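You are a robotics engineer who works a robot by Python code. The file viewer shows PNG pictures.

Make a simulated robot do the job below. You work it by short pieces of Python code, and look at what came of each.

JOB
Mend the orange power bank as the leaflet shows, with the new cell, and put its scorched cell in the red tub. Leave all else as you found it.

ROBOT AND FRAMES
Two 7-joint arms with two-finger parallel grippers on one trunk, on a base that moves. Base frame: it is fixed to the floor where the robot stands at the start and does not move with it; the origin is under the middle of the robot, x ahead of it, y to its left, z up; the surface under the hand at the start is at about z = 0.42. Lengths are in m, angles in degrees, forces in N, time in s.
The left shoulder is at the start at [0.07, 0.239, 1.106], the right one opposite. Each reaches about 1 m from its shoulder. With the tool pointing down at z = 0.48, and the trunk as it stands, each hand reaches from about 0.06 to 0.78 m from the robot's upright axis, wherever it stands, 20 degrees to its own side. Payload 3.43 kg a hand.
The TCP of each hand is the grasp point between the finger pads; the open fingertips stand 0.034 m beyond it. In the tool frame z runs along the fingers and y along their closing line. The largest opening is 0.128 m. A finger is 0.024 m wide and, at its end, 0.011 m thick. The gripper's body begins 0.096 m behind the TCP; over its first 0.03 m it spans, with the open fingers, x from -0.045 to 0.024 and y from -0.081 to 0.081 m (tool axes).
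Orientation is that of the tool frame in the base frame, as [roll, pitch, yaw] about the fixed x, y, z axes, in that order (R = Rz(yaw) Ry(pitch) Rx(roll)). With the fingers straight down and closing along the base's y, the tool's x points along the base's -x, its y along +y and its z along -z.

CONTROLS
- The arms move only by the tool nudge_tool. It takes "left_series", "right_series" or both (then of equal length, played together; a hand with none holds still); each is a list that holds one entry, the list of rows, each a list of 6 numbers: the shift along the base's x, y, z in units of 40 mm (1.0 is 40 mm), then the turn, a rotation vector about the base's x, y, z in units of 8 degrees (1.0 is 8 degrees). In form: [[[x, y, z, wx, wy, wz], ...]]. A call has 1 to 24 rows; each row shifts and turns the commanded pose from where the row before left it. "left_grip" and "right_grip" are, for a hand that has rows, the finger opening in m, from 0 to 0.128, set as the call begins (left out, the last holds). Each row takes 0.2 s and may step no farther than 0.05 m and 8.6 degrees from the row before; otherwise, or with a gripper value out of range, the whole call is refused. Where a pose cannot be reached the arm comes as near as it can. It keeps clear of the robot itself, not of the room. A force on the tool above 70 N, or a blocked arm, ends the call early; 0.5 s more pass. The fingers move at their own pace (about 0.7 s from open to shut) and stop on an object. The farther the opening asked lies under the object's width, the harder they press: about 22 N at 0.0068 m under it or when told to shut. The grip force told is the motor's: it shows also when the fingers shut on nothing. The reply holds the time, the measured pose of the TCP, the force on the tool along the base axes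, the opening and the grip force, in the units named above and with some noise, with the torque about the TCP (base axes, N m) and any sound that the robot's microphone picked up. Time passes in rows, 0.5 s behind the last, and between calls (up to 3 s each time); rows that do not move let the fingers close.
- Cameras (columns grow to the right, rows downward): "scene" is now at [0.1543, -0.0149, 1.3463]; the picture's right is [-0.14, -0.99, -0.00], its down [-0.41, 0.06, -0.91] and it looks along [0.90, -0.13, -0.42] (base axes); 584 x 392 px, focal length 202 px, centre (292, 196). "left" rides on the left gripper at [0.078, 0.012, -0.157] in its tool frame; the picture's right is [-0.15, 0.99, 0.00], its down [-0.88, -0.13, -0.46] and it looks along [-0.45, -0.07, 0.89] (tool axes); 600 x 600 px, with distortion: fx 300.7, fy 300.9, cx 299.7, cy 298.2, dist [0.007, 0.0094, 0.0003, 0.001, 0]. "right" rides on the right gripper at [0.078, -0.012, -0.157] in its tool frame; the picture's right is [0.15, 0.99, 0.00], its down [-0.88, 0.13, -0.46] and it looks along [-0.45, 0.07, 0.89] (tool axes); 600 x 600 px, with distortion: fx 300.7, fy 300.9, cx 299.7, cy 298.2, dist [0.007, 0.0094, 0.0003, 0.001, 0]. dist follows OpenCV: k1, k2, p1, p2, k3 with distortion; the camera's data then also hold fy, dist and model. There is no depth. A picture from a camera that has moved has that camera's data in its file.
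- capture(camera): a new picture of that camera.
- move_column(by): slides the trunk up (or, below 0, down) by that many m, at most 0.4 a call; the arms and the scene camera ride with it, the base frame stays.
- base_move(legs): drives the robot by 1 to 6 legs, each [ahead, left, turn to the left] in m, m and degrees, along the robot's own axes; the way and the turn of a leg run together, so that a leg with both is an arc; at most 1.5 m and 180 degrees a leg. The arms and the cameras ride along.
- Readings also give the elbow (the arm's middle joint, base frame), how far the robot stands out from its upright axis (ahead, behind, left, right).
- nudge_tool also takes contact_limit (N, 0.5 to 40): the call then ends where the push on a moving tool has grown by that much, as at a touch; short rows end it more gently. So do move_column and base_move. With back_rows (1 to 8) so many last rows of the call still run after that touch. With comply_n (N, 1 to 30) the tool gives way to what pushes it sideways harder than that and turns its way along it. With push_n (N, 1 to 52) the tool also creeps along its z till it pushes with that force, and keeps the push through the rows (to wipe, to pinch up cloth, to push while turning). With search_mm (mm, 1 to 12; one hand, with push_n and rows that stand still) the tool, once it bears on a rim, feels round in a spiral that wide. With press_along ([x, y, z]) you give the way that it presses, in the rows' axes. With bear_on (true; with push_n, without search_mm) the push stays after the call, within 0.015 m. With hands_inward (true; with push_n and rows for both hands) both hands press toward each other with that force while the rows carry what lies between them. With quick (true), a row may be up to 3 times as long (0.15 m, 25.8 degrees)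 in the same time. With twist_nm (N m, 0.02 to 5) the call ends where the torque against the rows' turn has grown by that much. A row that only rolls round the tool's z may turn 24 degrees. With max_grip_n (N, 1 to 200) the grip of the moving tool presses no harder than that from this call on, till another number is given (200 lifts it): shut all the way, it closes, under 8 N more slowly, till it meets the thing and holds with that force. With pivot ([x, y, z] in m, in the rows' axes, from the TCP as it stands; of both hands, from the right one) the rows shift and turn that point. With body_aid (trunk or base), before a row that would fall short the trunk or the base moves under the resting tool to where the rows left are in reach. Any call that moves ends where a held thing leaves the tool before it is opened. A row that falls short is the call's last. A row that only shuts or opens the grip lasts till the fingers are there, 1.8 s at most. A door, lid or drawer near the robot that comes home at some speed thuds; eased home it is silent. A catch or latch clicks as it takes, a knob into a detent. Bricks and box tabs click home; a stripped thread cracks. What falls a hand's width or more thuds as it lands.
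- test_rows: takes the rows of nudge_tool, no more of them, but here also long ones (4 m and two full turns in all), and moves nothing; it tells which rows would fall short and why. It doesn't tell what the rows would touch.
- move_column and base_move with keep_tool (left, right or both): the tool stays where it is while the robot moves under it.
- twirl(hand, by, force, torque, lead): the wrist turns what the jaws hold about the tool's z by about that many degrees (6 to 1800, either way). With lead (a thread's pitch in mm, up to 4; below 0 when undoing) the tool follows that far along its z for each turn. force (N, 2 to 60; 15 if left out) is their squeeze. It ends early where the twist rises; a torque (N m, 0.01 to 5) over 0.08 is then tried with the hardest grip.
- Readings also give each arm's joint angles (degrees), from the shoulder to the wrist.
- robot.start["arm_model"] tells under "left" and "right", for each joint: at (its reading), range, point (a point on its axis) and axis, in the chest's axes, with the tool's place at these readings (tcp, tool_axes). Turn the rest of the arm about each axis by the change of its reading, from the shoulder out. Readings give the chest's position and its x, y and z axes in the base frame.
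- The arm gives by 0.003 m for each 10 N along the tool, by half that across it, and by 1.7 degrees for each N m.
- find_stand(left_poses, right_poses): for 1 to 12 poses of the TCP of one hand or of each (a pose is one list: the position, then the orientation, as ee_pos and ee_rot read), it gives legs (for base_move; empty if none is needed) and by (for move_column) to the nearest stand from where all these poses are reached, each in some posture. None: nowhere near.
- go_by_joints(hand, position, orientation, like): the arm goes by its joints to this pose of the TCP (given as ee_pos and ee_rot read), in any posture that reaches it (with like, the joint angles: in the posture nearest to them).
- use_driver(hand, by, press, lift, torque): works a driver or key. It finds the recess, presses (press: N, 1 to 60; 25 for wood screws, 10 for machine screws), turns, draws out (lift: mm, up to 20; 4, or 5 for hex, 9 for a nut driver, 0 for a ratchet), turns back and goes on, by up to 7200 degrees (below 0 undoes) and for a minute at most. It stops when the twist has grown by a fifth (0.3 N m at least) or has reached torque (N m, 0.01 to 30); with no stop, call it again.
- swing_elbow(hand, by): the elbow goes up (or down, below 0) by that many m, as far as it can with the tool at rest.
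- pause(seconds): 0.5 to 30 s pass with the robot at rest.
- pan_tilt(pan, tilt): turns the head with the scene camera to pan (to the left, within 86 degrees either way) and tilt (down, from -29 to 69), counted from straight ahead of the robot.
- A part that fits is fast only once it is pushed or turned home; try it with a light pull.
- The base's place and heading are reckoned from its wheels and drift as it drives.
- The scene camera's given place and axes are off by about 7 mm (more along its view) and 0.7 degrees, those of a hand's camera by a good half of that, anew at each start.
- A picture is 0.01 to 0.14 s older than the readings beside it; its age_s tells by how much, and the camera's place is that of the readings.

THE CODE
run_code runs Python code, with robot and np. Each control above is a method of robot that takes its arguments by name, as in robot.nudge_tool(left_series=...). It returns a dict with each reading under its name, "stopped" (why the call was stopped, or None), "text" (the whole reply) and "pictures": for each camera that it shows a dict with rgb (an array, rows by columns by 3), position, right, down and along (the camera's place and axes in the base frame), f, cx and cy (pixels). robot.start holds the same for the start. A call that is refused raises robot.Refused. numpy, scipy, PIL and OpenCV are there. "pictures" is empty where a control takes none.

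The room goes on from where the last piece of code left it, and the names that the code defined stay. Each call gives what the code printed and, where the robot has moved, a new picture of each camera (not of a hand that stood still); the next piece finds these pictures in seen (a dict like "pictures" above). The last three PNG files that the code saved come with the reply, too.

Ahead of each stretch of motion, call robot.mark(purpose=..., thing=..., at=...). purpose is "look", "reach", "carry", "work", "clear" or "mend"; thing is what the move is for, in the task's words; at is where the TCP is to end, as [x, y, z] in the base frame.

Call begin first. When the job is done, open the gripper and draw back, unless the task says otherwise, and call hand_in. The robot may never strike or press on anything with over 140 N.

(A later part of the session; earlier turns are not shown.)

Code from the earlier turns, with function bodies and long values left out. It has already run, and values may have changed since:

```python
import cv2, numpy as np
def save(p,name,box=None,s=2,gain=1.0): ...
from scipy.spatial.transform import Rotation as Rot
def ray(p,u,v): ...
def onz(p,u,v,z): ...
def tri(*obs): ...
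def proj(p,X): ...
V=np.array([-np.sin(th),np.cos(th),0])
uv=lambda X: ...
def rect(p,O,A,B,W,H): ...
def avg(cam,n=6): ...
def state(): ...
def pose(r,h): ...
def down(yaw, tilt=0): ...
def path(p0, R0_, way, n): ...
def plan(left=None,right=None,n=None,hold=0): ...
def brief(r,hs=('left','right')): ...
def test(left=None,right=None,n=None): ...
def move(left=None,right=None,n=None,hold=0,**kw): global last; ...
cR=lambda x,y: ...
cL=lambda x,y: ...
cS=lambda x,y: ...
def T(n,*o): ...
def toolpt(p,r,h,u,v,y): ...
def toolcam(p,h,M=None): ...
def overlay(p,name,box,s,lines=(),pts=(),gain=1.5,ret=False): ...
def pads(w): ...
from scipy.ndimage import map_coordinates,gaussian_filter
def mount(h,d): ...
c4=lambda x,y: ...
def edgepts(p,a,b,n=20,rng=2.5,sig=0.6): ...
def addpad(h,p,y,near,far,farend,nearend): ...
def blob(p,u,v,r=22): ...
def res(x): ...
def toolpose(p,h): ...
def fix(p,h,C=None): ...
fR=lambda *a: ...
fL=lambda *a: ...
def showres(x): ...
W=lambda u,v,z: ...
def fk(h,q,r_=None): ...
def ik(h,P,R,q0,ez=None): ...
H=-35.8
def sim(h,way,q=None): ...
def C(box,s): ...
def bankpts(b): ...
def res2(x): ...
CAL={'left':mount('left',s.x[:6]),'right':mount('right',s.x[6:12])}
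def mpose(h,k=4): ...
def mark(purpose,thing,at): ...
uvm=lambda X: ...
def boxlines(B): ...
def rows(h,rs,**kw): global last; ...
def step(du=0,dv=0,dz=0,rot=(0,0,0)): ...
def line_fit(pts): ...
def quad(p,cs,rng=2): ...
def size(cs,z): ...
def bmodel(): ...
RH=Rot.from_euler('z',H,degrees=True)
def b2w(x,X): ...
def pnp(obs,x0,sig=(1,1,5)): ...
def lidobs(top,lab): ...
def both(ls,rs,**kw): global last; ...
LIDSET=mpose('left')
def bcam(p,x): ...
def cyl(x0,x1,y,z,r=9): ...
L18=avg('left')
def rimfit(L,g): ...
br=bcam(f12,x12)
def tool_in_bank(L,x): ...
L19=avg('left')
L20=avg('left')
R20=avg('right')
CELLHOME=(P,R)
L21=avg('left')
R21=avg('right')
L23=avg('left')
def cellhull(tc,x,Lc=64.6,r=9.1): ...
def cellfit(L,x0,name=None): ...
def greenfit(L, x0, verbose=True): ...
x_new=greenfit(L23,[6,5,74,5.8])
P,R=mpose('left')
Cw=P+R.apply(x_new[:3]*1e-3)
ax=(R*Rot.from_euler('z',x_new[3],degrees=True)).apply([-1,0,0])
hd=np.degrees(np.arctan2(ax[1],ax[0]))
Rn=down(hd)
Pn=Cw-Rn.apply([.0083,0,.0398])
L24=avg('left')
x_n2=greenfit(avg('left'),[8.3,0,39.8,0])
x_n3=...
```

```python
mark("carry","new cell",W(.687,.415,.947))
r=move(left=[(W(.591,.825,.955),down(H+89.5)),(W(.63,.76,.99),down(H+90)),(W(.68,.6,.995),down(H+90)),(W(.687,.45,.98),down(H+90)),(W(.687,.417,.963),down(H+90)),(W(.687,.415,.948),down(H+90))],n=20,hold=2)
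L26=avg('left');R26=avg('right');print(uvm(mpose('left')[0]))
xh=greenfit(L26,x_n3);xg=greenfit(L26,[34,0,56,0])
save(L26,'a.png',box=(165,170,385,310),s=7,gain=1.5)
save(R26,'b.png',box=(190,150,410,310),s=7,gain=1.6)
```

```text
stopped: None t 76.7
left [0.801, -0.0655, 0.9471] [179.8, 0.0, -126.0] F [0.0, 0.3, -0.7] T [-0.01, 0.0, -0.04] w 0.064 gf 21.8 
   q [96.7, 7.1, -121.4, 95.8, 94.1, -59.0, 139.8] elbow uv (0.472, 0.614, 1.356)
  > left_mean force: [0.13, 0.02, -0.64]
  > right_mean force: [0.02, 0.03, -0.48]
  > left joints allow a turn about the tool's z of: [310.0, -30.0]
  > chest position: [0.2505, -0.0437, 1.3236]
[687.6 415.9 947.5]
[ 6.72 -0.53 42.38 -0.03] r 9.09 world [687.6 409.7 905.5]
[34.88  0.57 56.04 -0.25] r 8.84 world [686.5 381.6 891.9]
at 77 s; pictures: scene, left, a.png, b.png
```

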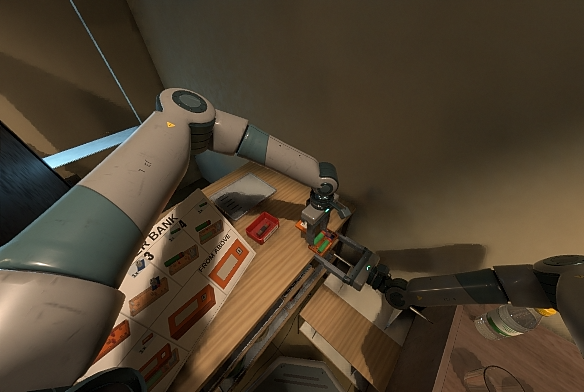

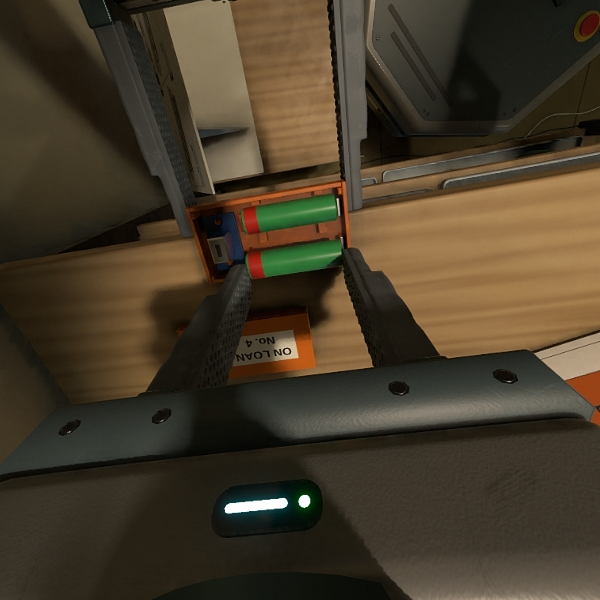

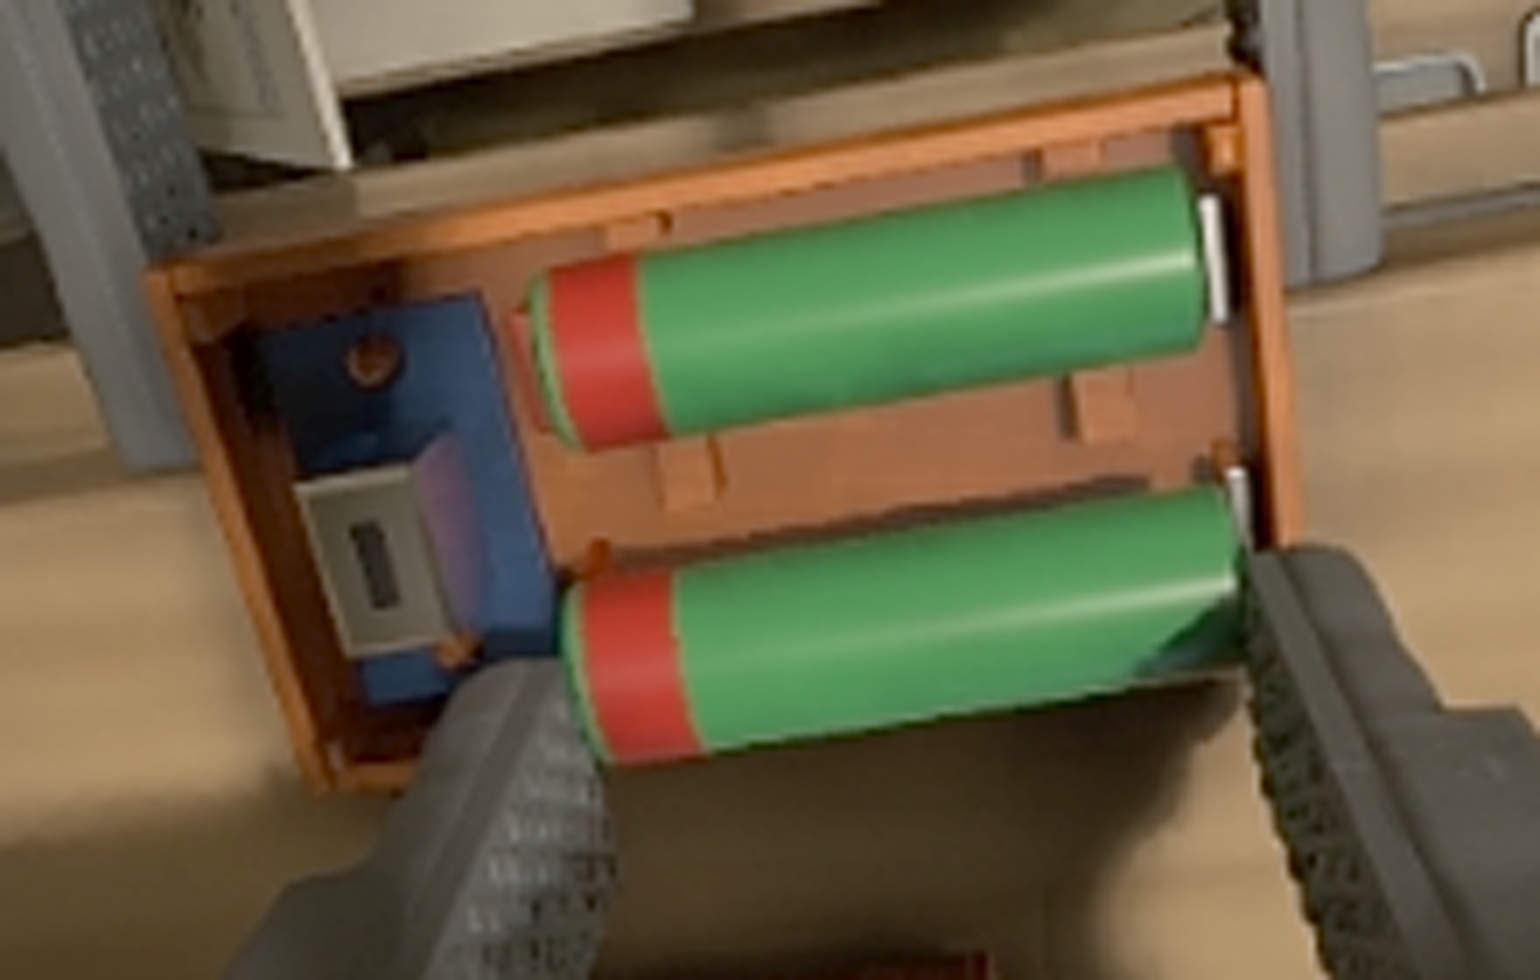

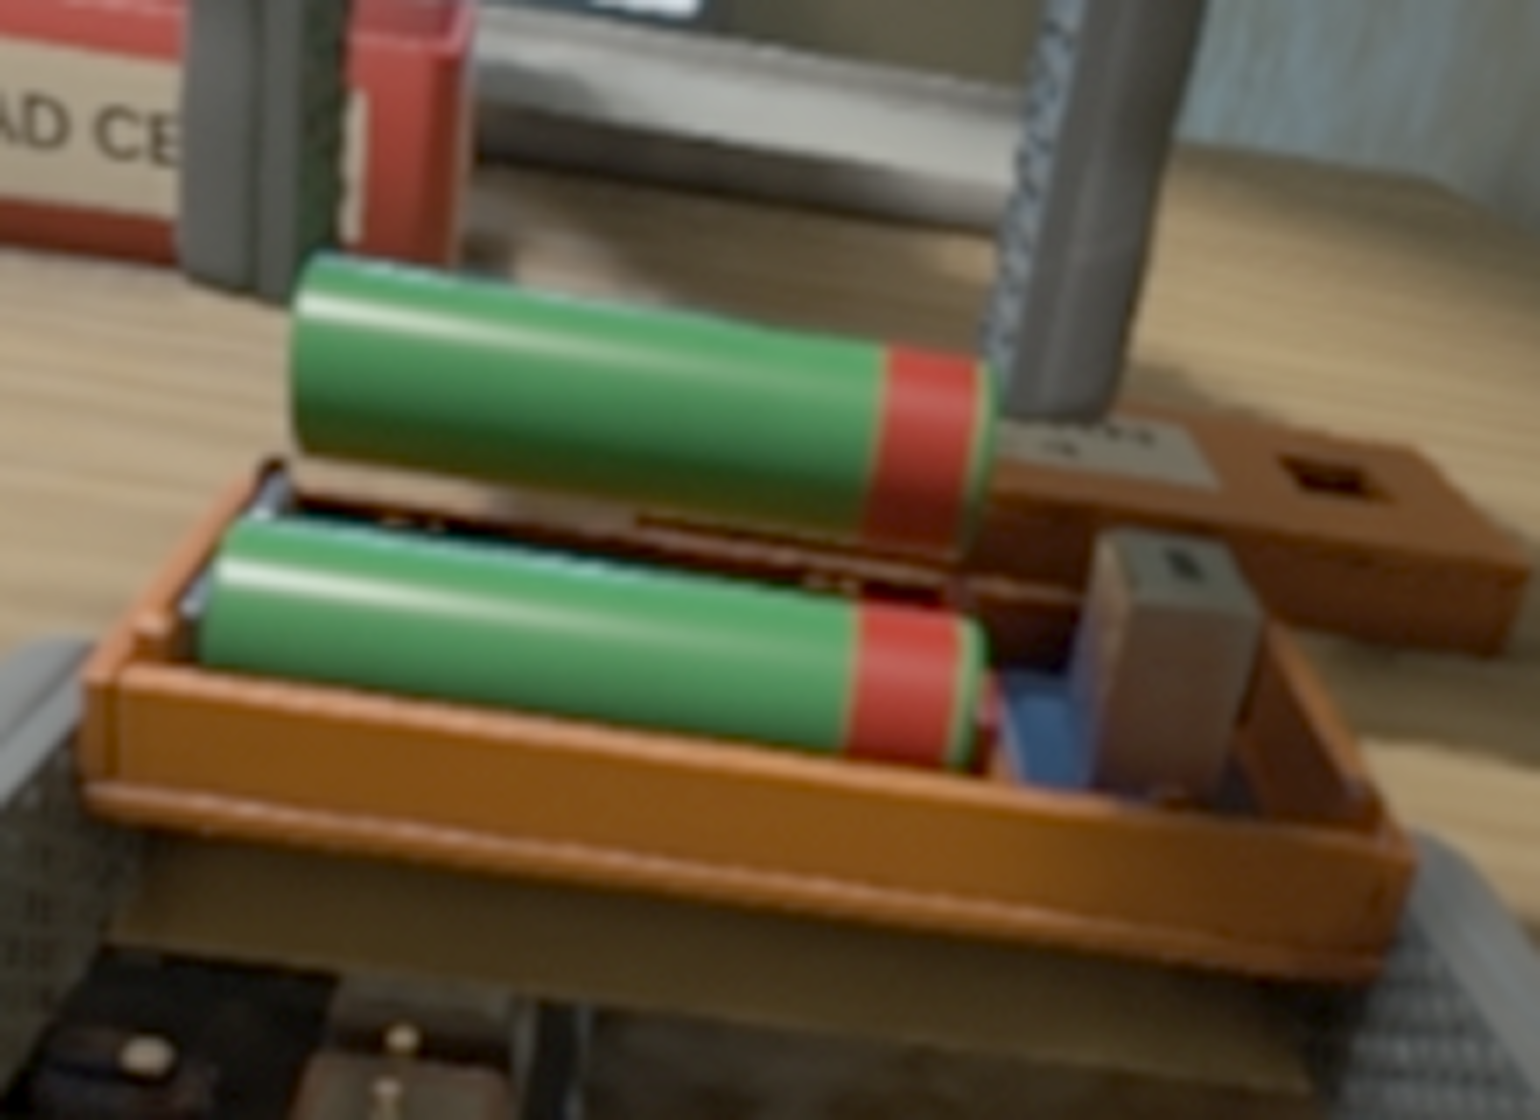

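```python
def bandx(Rimg,y,z):
    im=Rimg['rgb'].astype(float);G=im[...,0]-im[...,1];out=[]
    for x0 in (6.3,15.3):
        s=np.linspace(-3,3,121);e=[]
        for a in np.linspace(0.35,1.0,6):
            q=proj(br,np.c_[x0+s,y-9*np.cos(a)+0*s,z+9*np.sin(a)+0*s]);v=map_coordinates(G,[q[:,1],q[:,0]],order=1)
            g=np.abs(gaussian_filter(v,8,order=1,mode='nearest'));k=np.abs(np.arange(121)-g.argmax())<25;e.append((g[k]**2*s[k]).sum()/(g[k]**2).sum())
        out.append(round(x0+np.mean(e),2))
    return out
print('old home',bandx(R20,13.1,11.7),'green',bandx(R20,-13.1,11.7))
print('old up',bandx(R21,13.6,24.5),'green',bandx(R21,-13.1,11.7))
print('new',bandx(R26,13.1,28.5),'green',bandx(R26,-13.1,11.7))
overlay(dict(br,rgb=R26['rgb']),'a.png',(190,150,410,310),7,cyl(-48,17,13.1,28.5)+[[[-48,13.1+3,28.5+8.5],[17,13.1+3,28.5+8.5]],[[-48,13.1-3,28.5-8.5],[17,13.1-3,28.5-8.5]],[[-48,-13.1+3.5,11.7+8.3],[17,-13.1+3.5,11.7+8.3]]])
P,R=mpose('left');print(RH.inv().apply((CELLHOME[1]*R.inv()).as_rotvec(degrees=True)),uvm(CELLHOME[0]-P))
```

```text
old home [np.float64(6.64), np.float64(15.72)] green [np.float64(6.47), np.float64(15.32)]
old up [np.float64(6.95), np.float64(16.04)] green [np.float64(6.47), np.float64(15.32)]
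new [np.float64(7.06), np.float64(15.88)] green [np.float64(6.47), np.float64(15.34)]
[-0.0922 -0.2219  0.0603] [ -0.7   0.1 -16.9]
at 77 s; pictures: a.png
```

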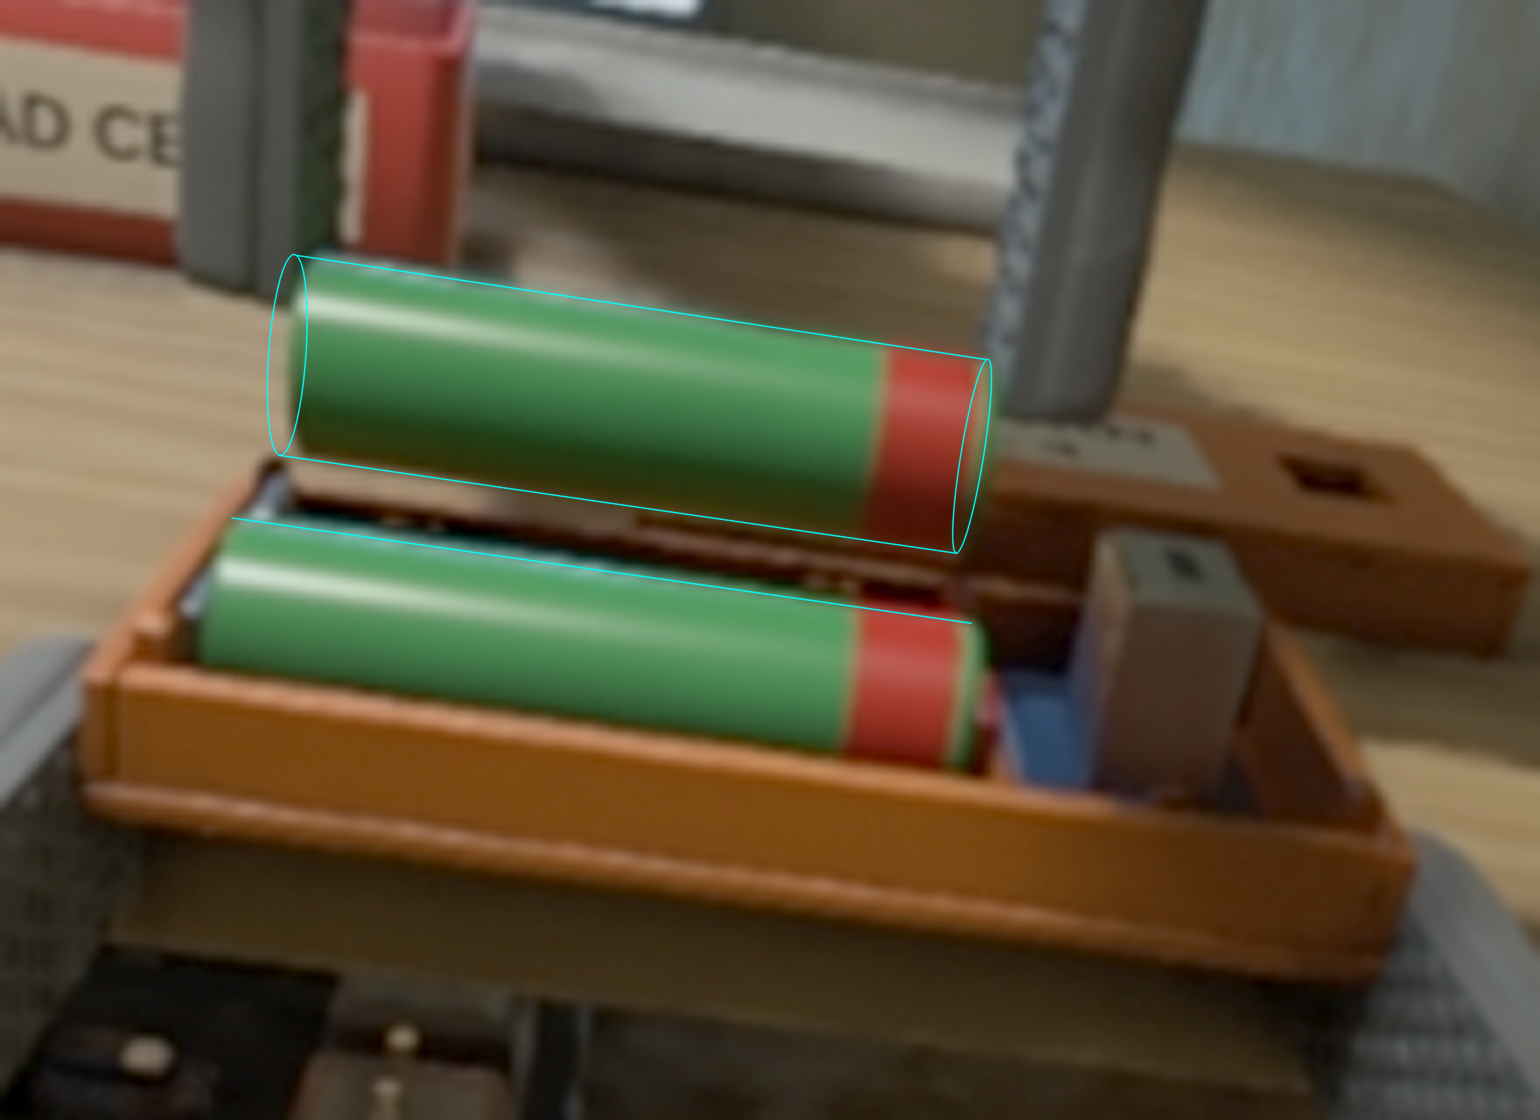

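```python
mark("carry","new cell",W(.687,.416,.935))
r=rows('left',[step(-0.4,0,-1.5,-0.1*V)]+[step(0,0,-1.5)]*8,contact_limit=4)
L27=avg('left');R27=avg('right');P,R=mpose('left');print(uvm(P));greenfit(L27,[34,0,P[2]*1e3-891.6,0]);print(bandx(R27,13.1,P[2]*1e3-930.6+11.7))
save(L27,'a.png',box=(165,170,385,310),s=6,gain=1.5)
save(R27,'b.png',box=(190,150,410,310),s=6,gain=1.6)
```

```text
stopped: stopped in row 9 (left hand): the force on the tool changed by as much as was asked; the commanded pose now lies on the row's line, as far along as the tool got t 79.0
left [0.799, -0.0643, 0.9376] [179.8, 0.0, -126.0] F [-0.1, 0.3, -0.9] T [0.0, -0.01, 0.02] w 0.064 gf 22.0 
   q [95.6, 6.9, -121.7, 95.4, 93.1, -58.6, 140.1] elbow uv (0.471, 0.612, 1.348)
right [0.7735, -0.1257, 0.877] [-177.5, -86.5, 51.9] F [0.1, -1.2, -0.1] T [-0.01, 0.02, -0.01] w 0.1114 gf 22.4 
   q [57.7, 42.7, -121.7, 102.0, -91.4, -46.2, -32.0] elbow uv (0.798, -0.104, 1.132)
  > left joints allow a turn about the tool's z of: [310.0, -30.0]
  > chest position: [0.2505, -0.0437, 1.3235]
  > stopped in row 9 (left hand): the force on the tool changed by as much as was asked; the commanded pose now lies on the row's line, as far along as the tool got
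[686.2 415.  937.4]
[34.22 -0.07 45.11 -0.23] r 8.85 world [686.7 380.6 892. ]
[np.float64(6.27), np.float64(15.13)]
at 79 s; pictures: scene, left, a.png, b.png
```

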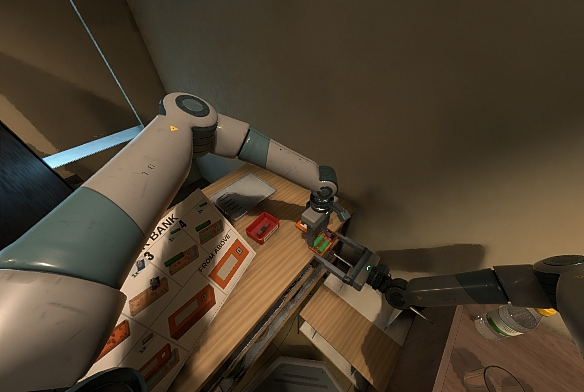

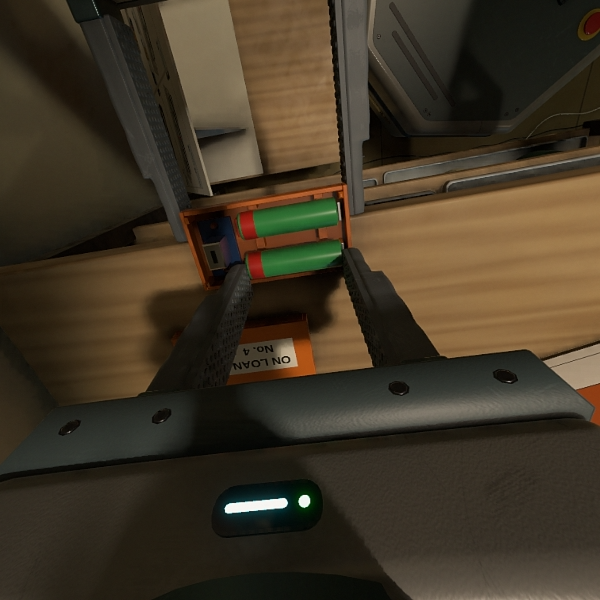

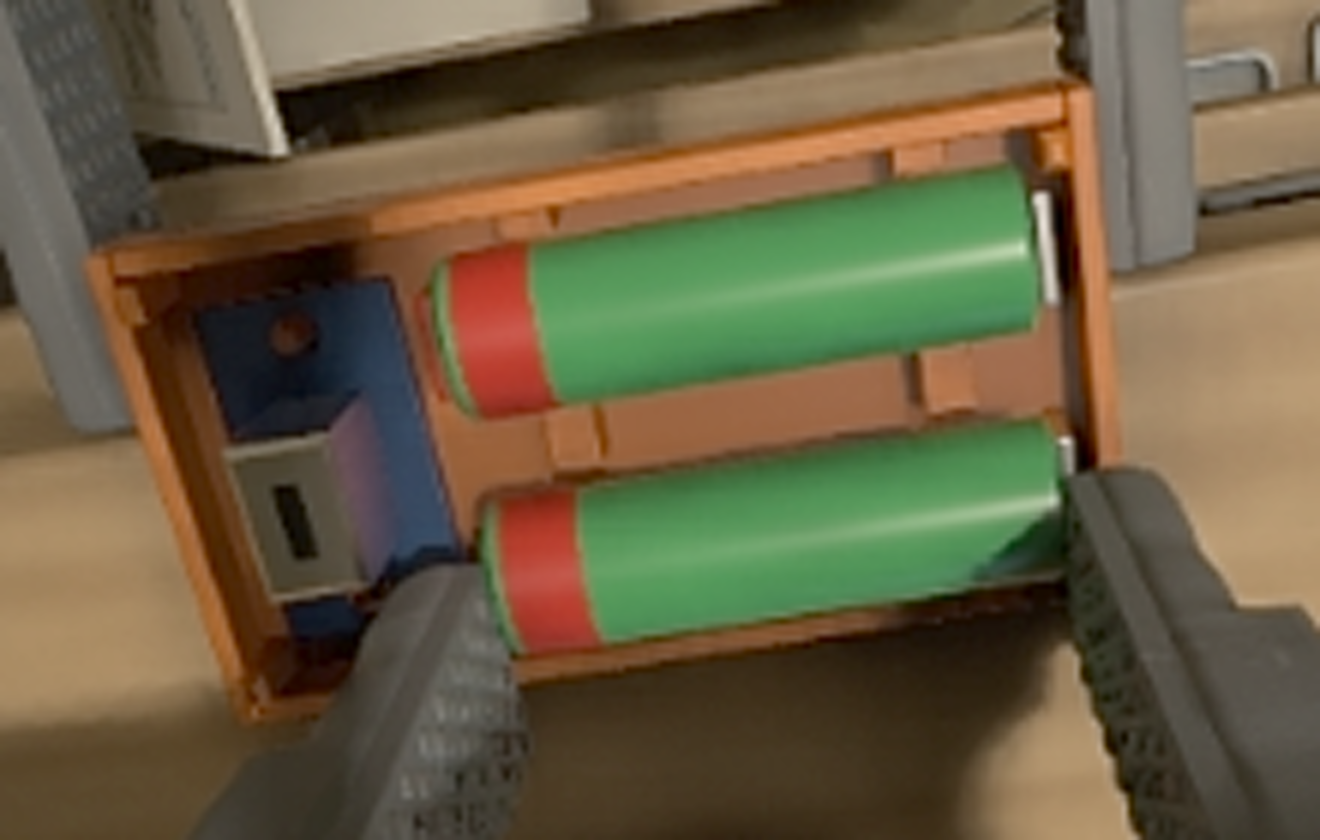

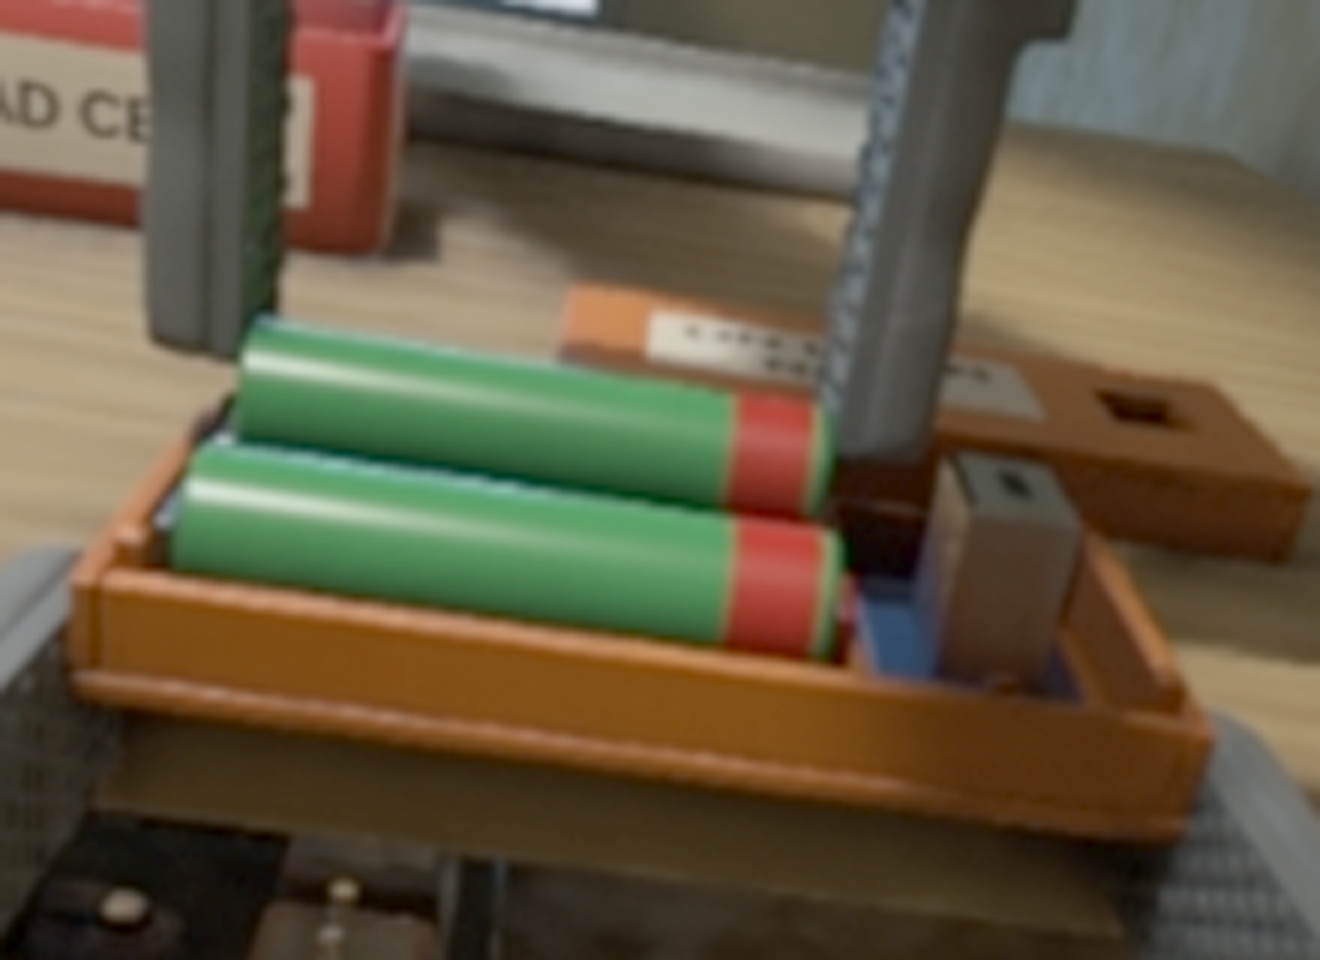

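```python
mark("work","new cell",W(.687,.416,.9306))
r=rows('left',[step(0.15,0.25,-1)]*2+[step(0,0,-1)]*8+[step()]*2,contact_limit=18)
L28=avg('left');R28=avg('right');P,R=mpose('left');print(uvm(P));greenfit(L28,[34,0,P[2]*1e3-891.6,0]);greenfit(L28,xh);print(bandx(R28,13.1,11.7))
save(L28,'a.png',box=(165,170,385,310),s=8,gain=1.5)
save(R28,'b.png',box=(190,150,410,310),s=8,gain=1.6)
```

```text
stopped: None t 81.5
left [0.7993, -0.0652, 0.9312] [-179.9, -0.2, -126.0] F [-0.9, -1.8, 4.7] T [-0.1, 0.06, 0.0] w 0.064 gf 21.9 
   q [94.9, 7.0, -121.8, 94.9, 92.6, -58.3, 139.8] elbow uv (0.471, 0.616, 1.345)
right [0.7738, -0.1254, 0.877] [-178.0, -86.3, 52.1] F [0.9, 0.7, 0.0] T [-0.04, 0.04, -0.03] w 0.1114 gf 22.2 
   q [57.7, 42.6, -121.7, 102.0, -91.2, -46.1, -32.1] elbow uv (0.8, -0.105, 1.132)
  > left_mean force: [0.11, -1.57, 5.97]
  > right_mean force: [1.23, 1.29, -0.05]
  > left joints allow a turn about the tool's z of: [310.0, -30.0]
  > chest position: [0.25, -0.0437, 1.3236]
  > heard: snap
[687.  415.5 931.2]
[34.53 -0.13 39.27 -0.08] r 8.87 world [687.6 381.7 892. ]
[ 7.12 -0.28 40.85  0.17] r 8.95 world [687.9 409.1 890.3]
[np.float64(6.51), np.float64(15.47)]
at 82 s; pictures: scene, left, a.png, b.png
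```

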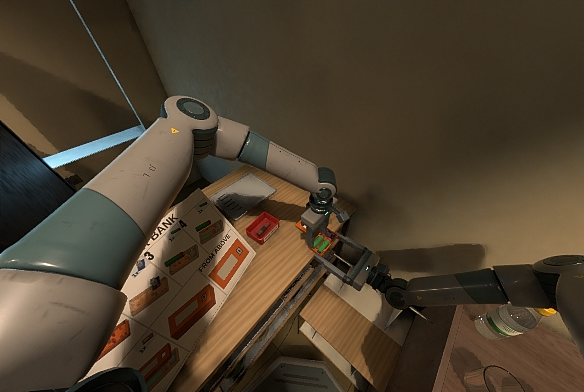

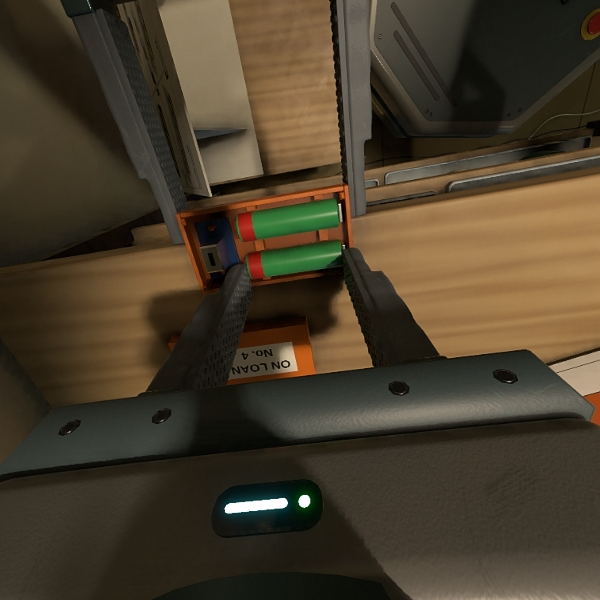

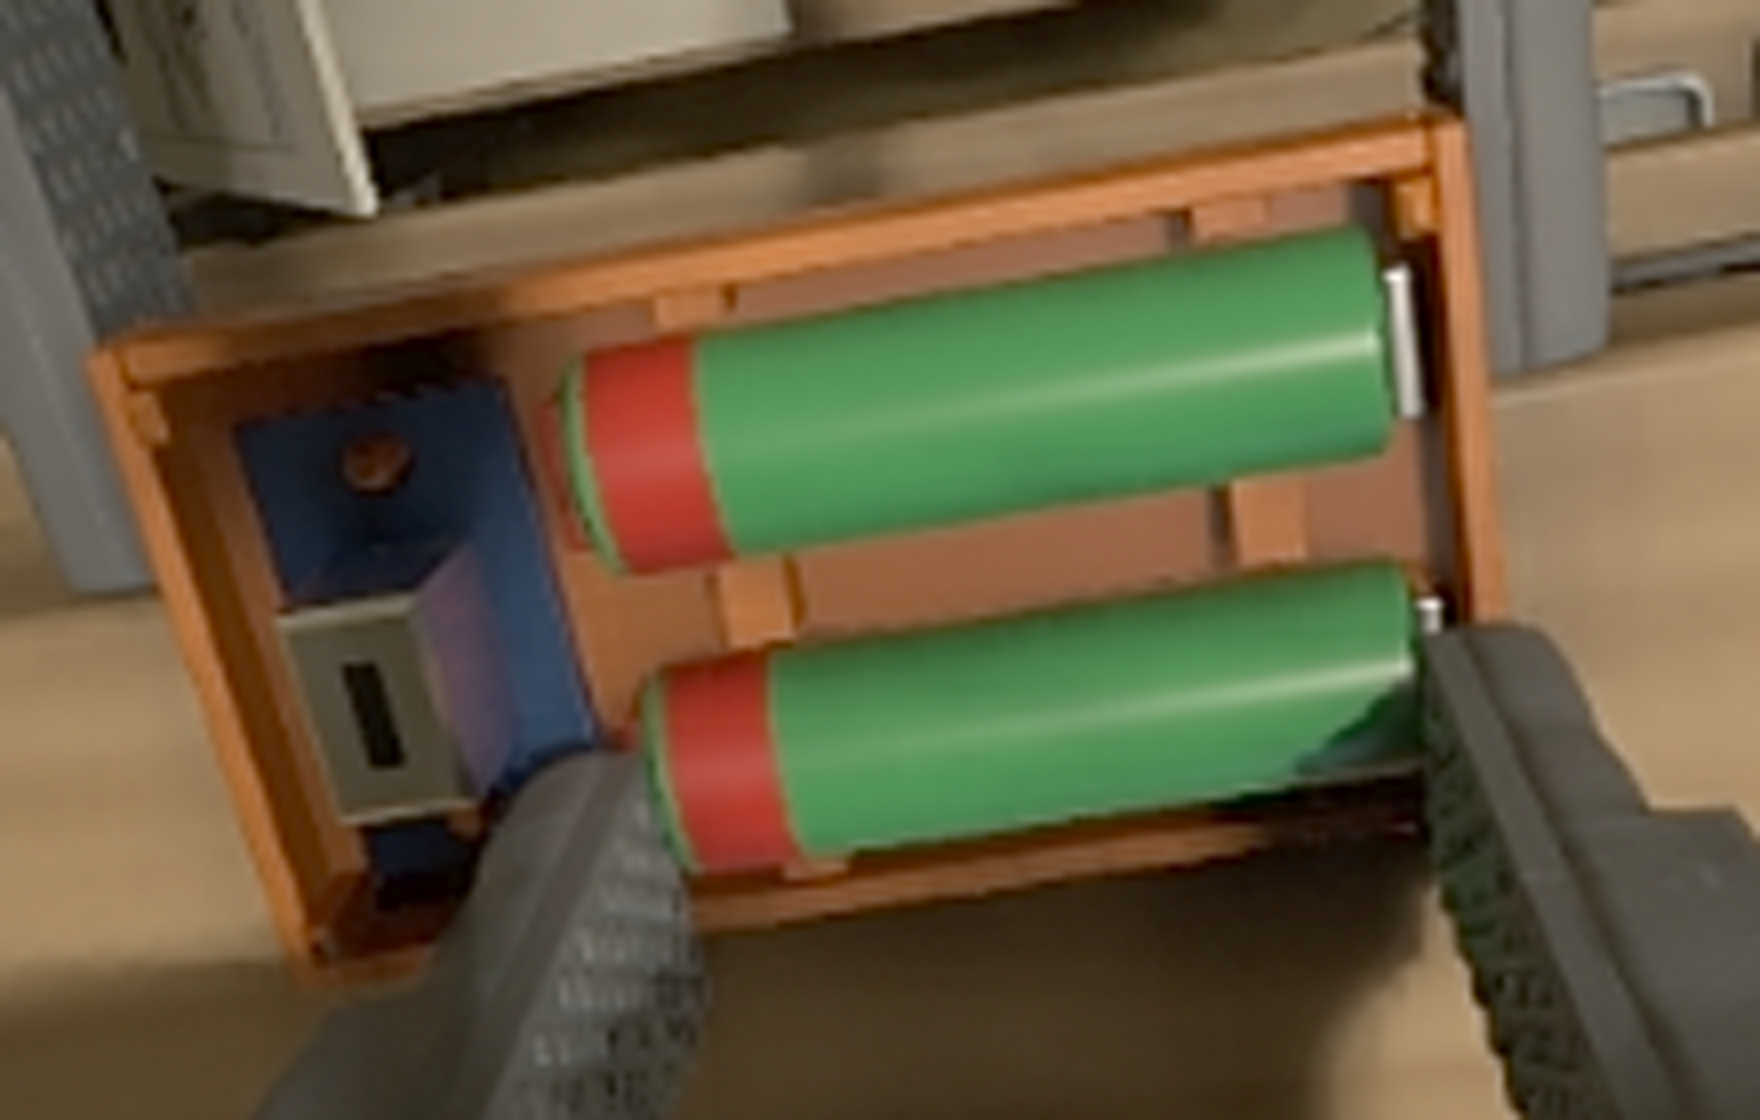

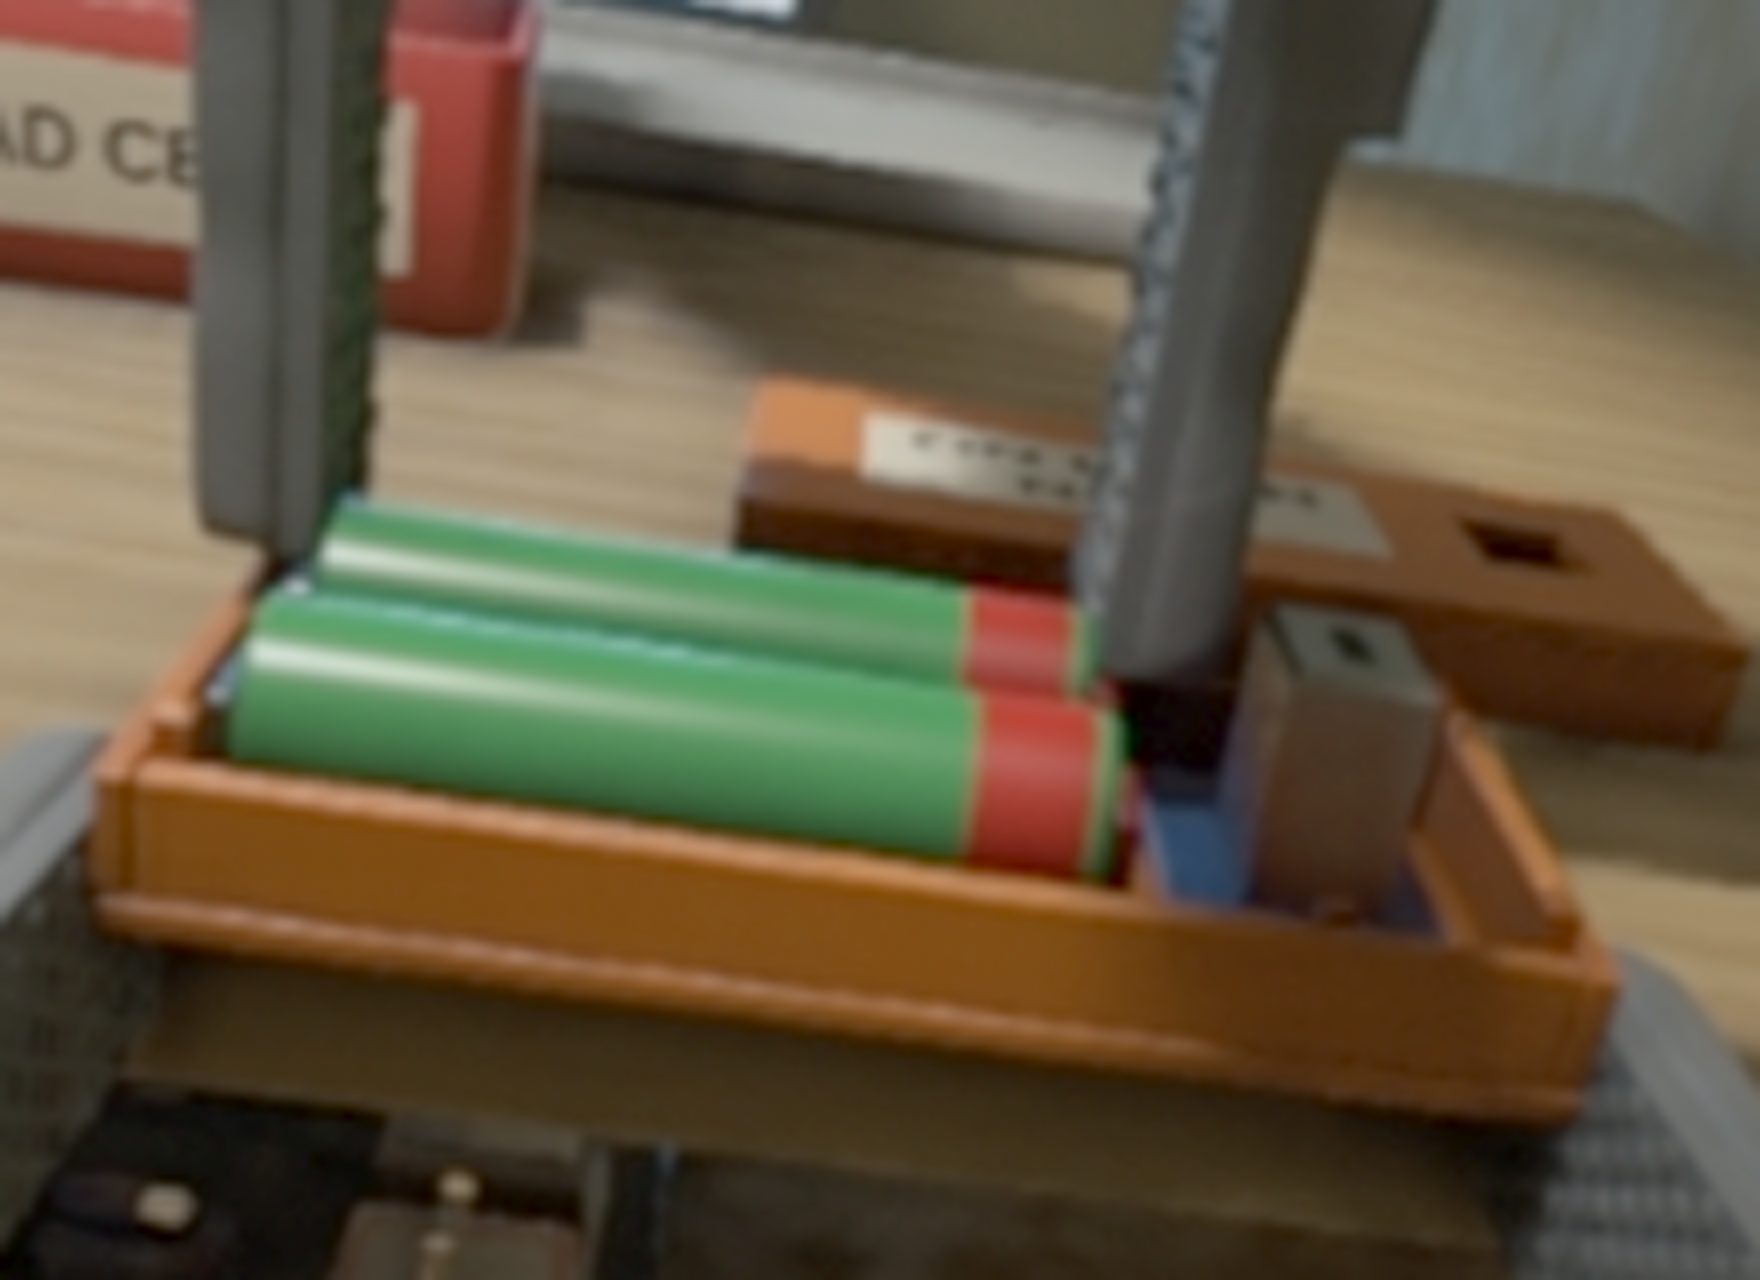

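```python
mark("work","new cell",W(.687,.416,.933))
r=rows('left',[step(0,0,1.3)]*4+[step()]*4)
L29=avg('left');R29=avg('right');P,R=mpose('left');print(uvm(P));greenfit(L29,[34,0,40,0]);greenfit(L29,xh)
save(R29,'b.png',box=(190,150,410,310),s=8,gain=1.6)
```

```text
stopped: None t 83.2
left [0.8006, -0.0638, 0.9315] [179.8, 0.0, -126.0] F [0.0, -0.9, -4.2] T [-0.03, -0.01, 0.02] w 0.064 gf 22.1 
   q [95.0, 6.9, -121.8, 95.1, 92.5, -58.5, 140.2] elbow uv (0.473, 0.613, 1.345)
right [0.776, -0.1251, 0.8773] [-176.6, -86.6, 50.8] F [0.8, 1.1, 3.0] T [0.12, -0.02, -0.01] w 0.1114 gf 22.5 
   q [57.7, 42.6, -121.7, 101.9, -91.7, -46.4, -31.7] elbow uv (0.802, -0.101, 1.132)
  > left_mean force: [-0.03, -1.71, -3.22]
  > right_mean force: [-0.17, 1.54, 1.95]
  > left joints allow a turn about the tool's z of: [310.0, -30.0]
  > chest position: [0.2506, -0.0437, 1.3236]
[686.5 416.3 931.2]
[34.54 -0.13 39.33 -0.15] r 8.88 world [686.4 381.5 891.6]
[ 6.7  -0.51 42.07  0.15] r 9.01 world [686.8 409.4 888.8]
at 83 s; pictures: scene, b.png
```

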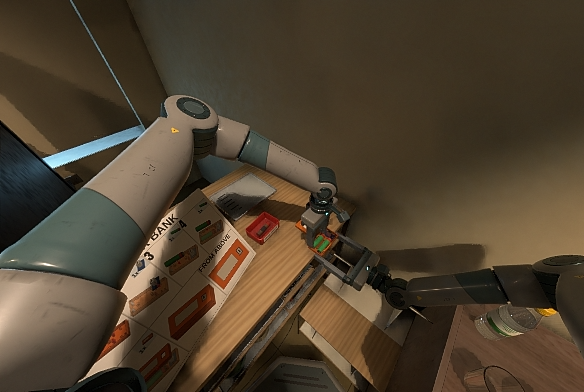

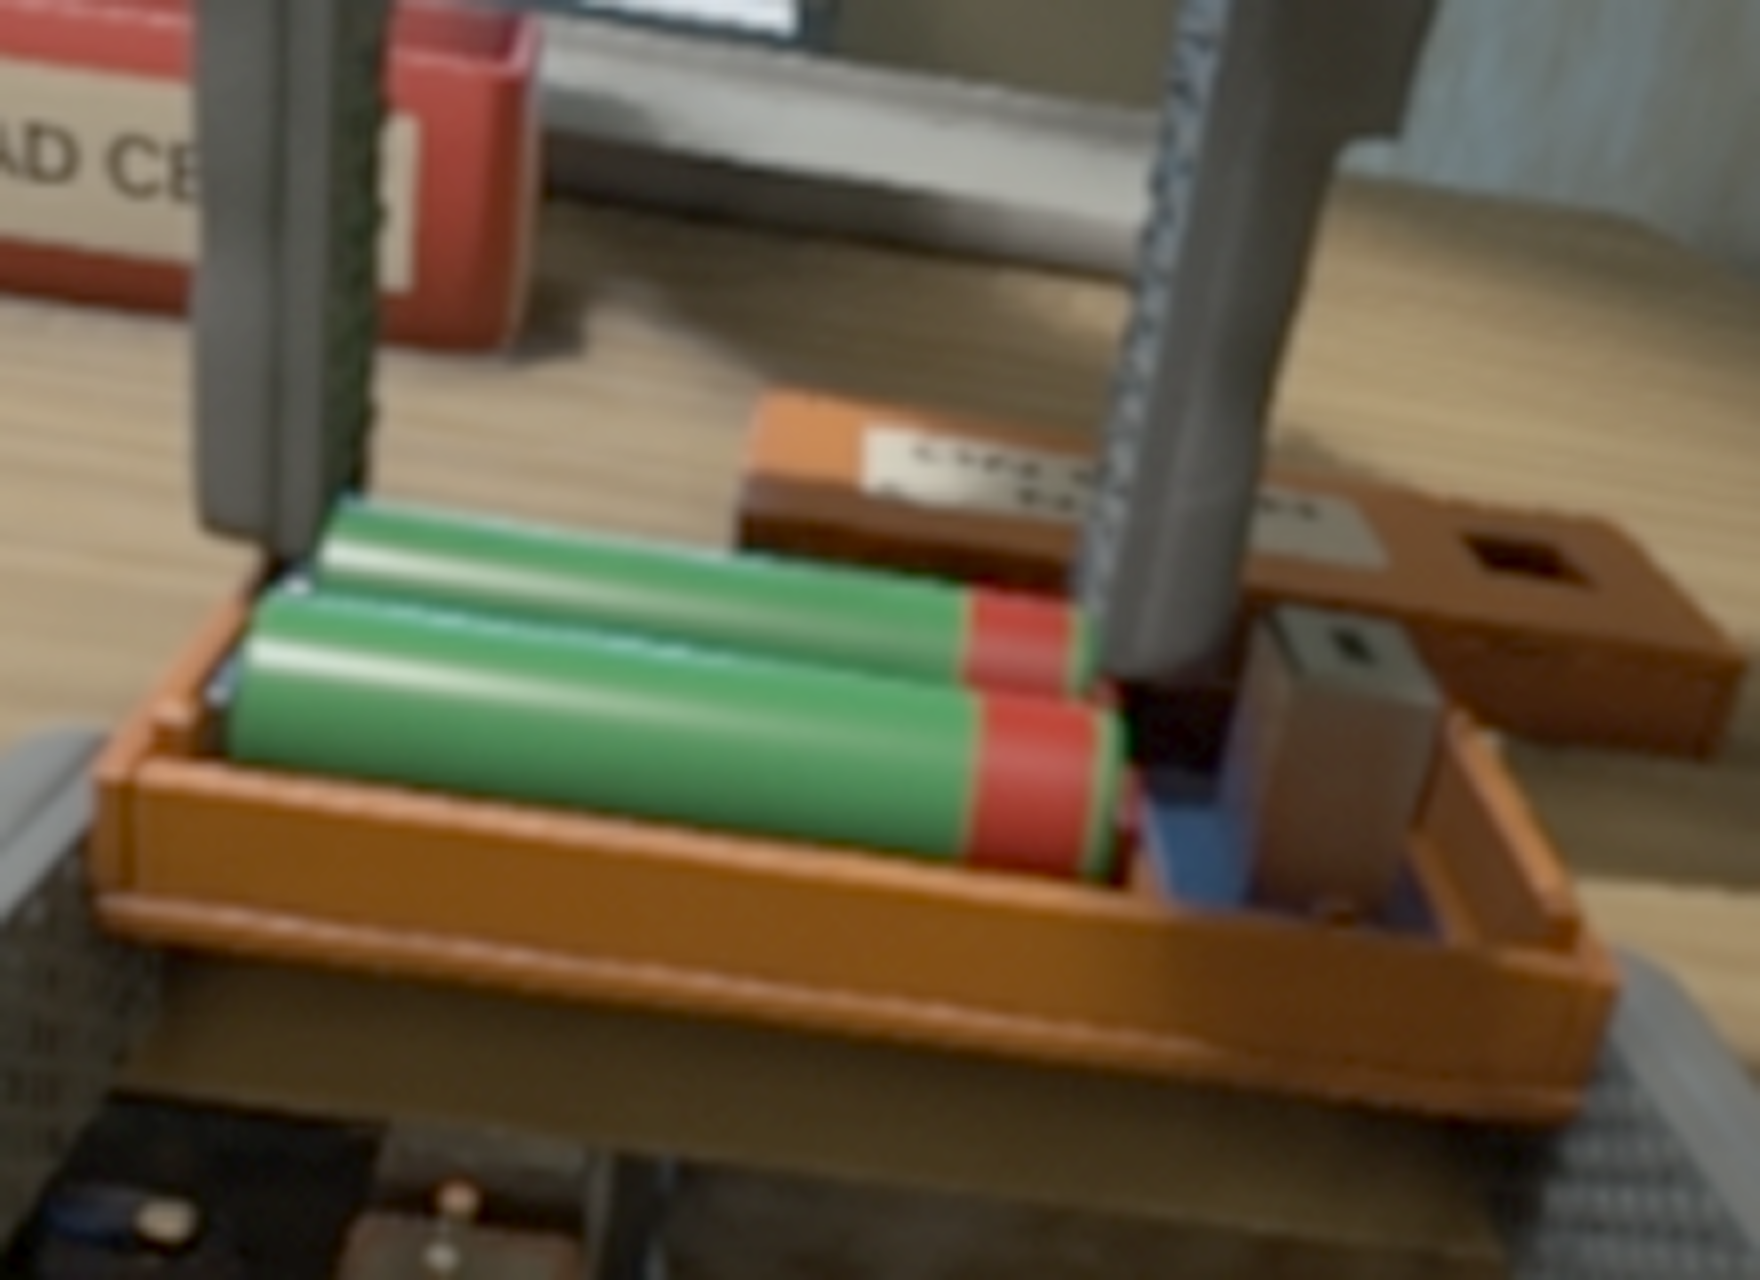

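```python
mark("clear","new cell",W(.687,.416,.955))
r=rows('left',[step(0,-0.2,-1.8)])
r=rows('left',[step()],left_grip=0.070)
L30=avg('left');R30=avg('right')
mark("reach","lid of the orange power bank",LIDSET[0])
r=move(left=[(W(.687,.4165,.956),down(H+90)),(W(.712,.45,.975),down(H+48)),(W(.739,.487,.958),down(H+3)),(W(.740,.4895,.936),down(H))],hold=1)
L31=avg('left');R31=avg('right');P,R=mpose('left');print(uvm(P))
save(L31,'a.png',box=(50,110,400,370),s=5,gain=1.4)
save(R31,'b.png',box=(190,150,410,310),s=7,gain=1.6)
```

```text
stopped: None t 83.8
left [0.8, -0.0643, 0.9313] [179.9, 0.0, -126.0] F [-0.5, -1.3, -1.2] T [-0.05, -0.04, 0.02] w 0.064 gf 22.4 
   q [94.9, 6.9, -121.8, 95.0, 92.5, -58.4, 140.1] elbow uv (0.475, 0.615, 1.343)
right [0.7748, -0.1239, 0.8763] [-176.9, -86.5, 51.0] F [1.2, 1.8, 1.2] T [0.01, -0.06, 0.0] w 0.1114 gf 22.1 
   q [57.7, 42.6, -121.7, 101.9, -91.5, -46.4, -31.8] elbow uv (0.802, -0.101, 1.132)
  > left joints allow a turn about the tool's z of: [310.0, -30.0]
  > chest position: [0.2506, -0.0437, 1.3236]
stopped: None t 84.4
left [0.7997, -0.0645, 0.9311] [179.8, -0.1, -125.9] F [-1.0, 0.0, 0.3] T [0.01, 0.02, -0.02] w 0.0701 gf 0.0 
   q [94.9, 7.0, -121.8, 95.0, 92.6, -58.4, 140.0] elbow uv (0.473, 0.615, 1.346)
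right [0.7746, -0.124, 0.8762] [-177.7, -86.4, 51.9] F [0.2, 1.1, 1.0] T [0.03, -0.02, 0.02] w 0.1114 gf 21.5 
   q [57.7, 42.7, -121.7, 101.9, -91.5, -46.2, -31.8] elbow uv (0.802, -0.101, 1.132)
  > left_mean force: [-0.63, -0.77, -0.64]
  > right_mean force: [0.16, 1.45, 0.92]
  > left joints allow a turn about the tool's z of: [310.0, -30.0]
  > chest position: [0.2504, -0.0436, 1.3236]
stopped: None t 88.4
left [0.8879, -0.0355, 0.9367] [-179.9, -0.2, 144.0] F [-0.5, 0.6, -0.1] T [0.0, -0.03, 0.01] w 0.0701 gf 0.1 
   q [90.9, 9.3, -116.2, 79.5, 96.1, -64.6, 32.6] elbow uv (0.464, 0.627, 1.318)
  > left joints allow a turn about the tool's z of: [200.0, -140.0]
  > chest position: [0.2507, -0.0436, 1.3235]
[740.8 490.1 936.7]
at 88 s; pictures: scene, left, a.png, b.png
```

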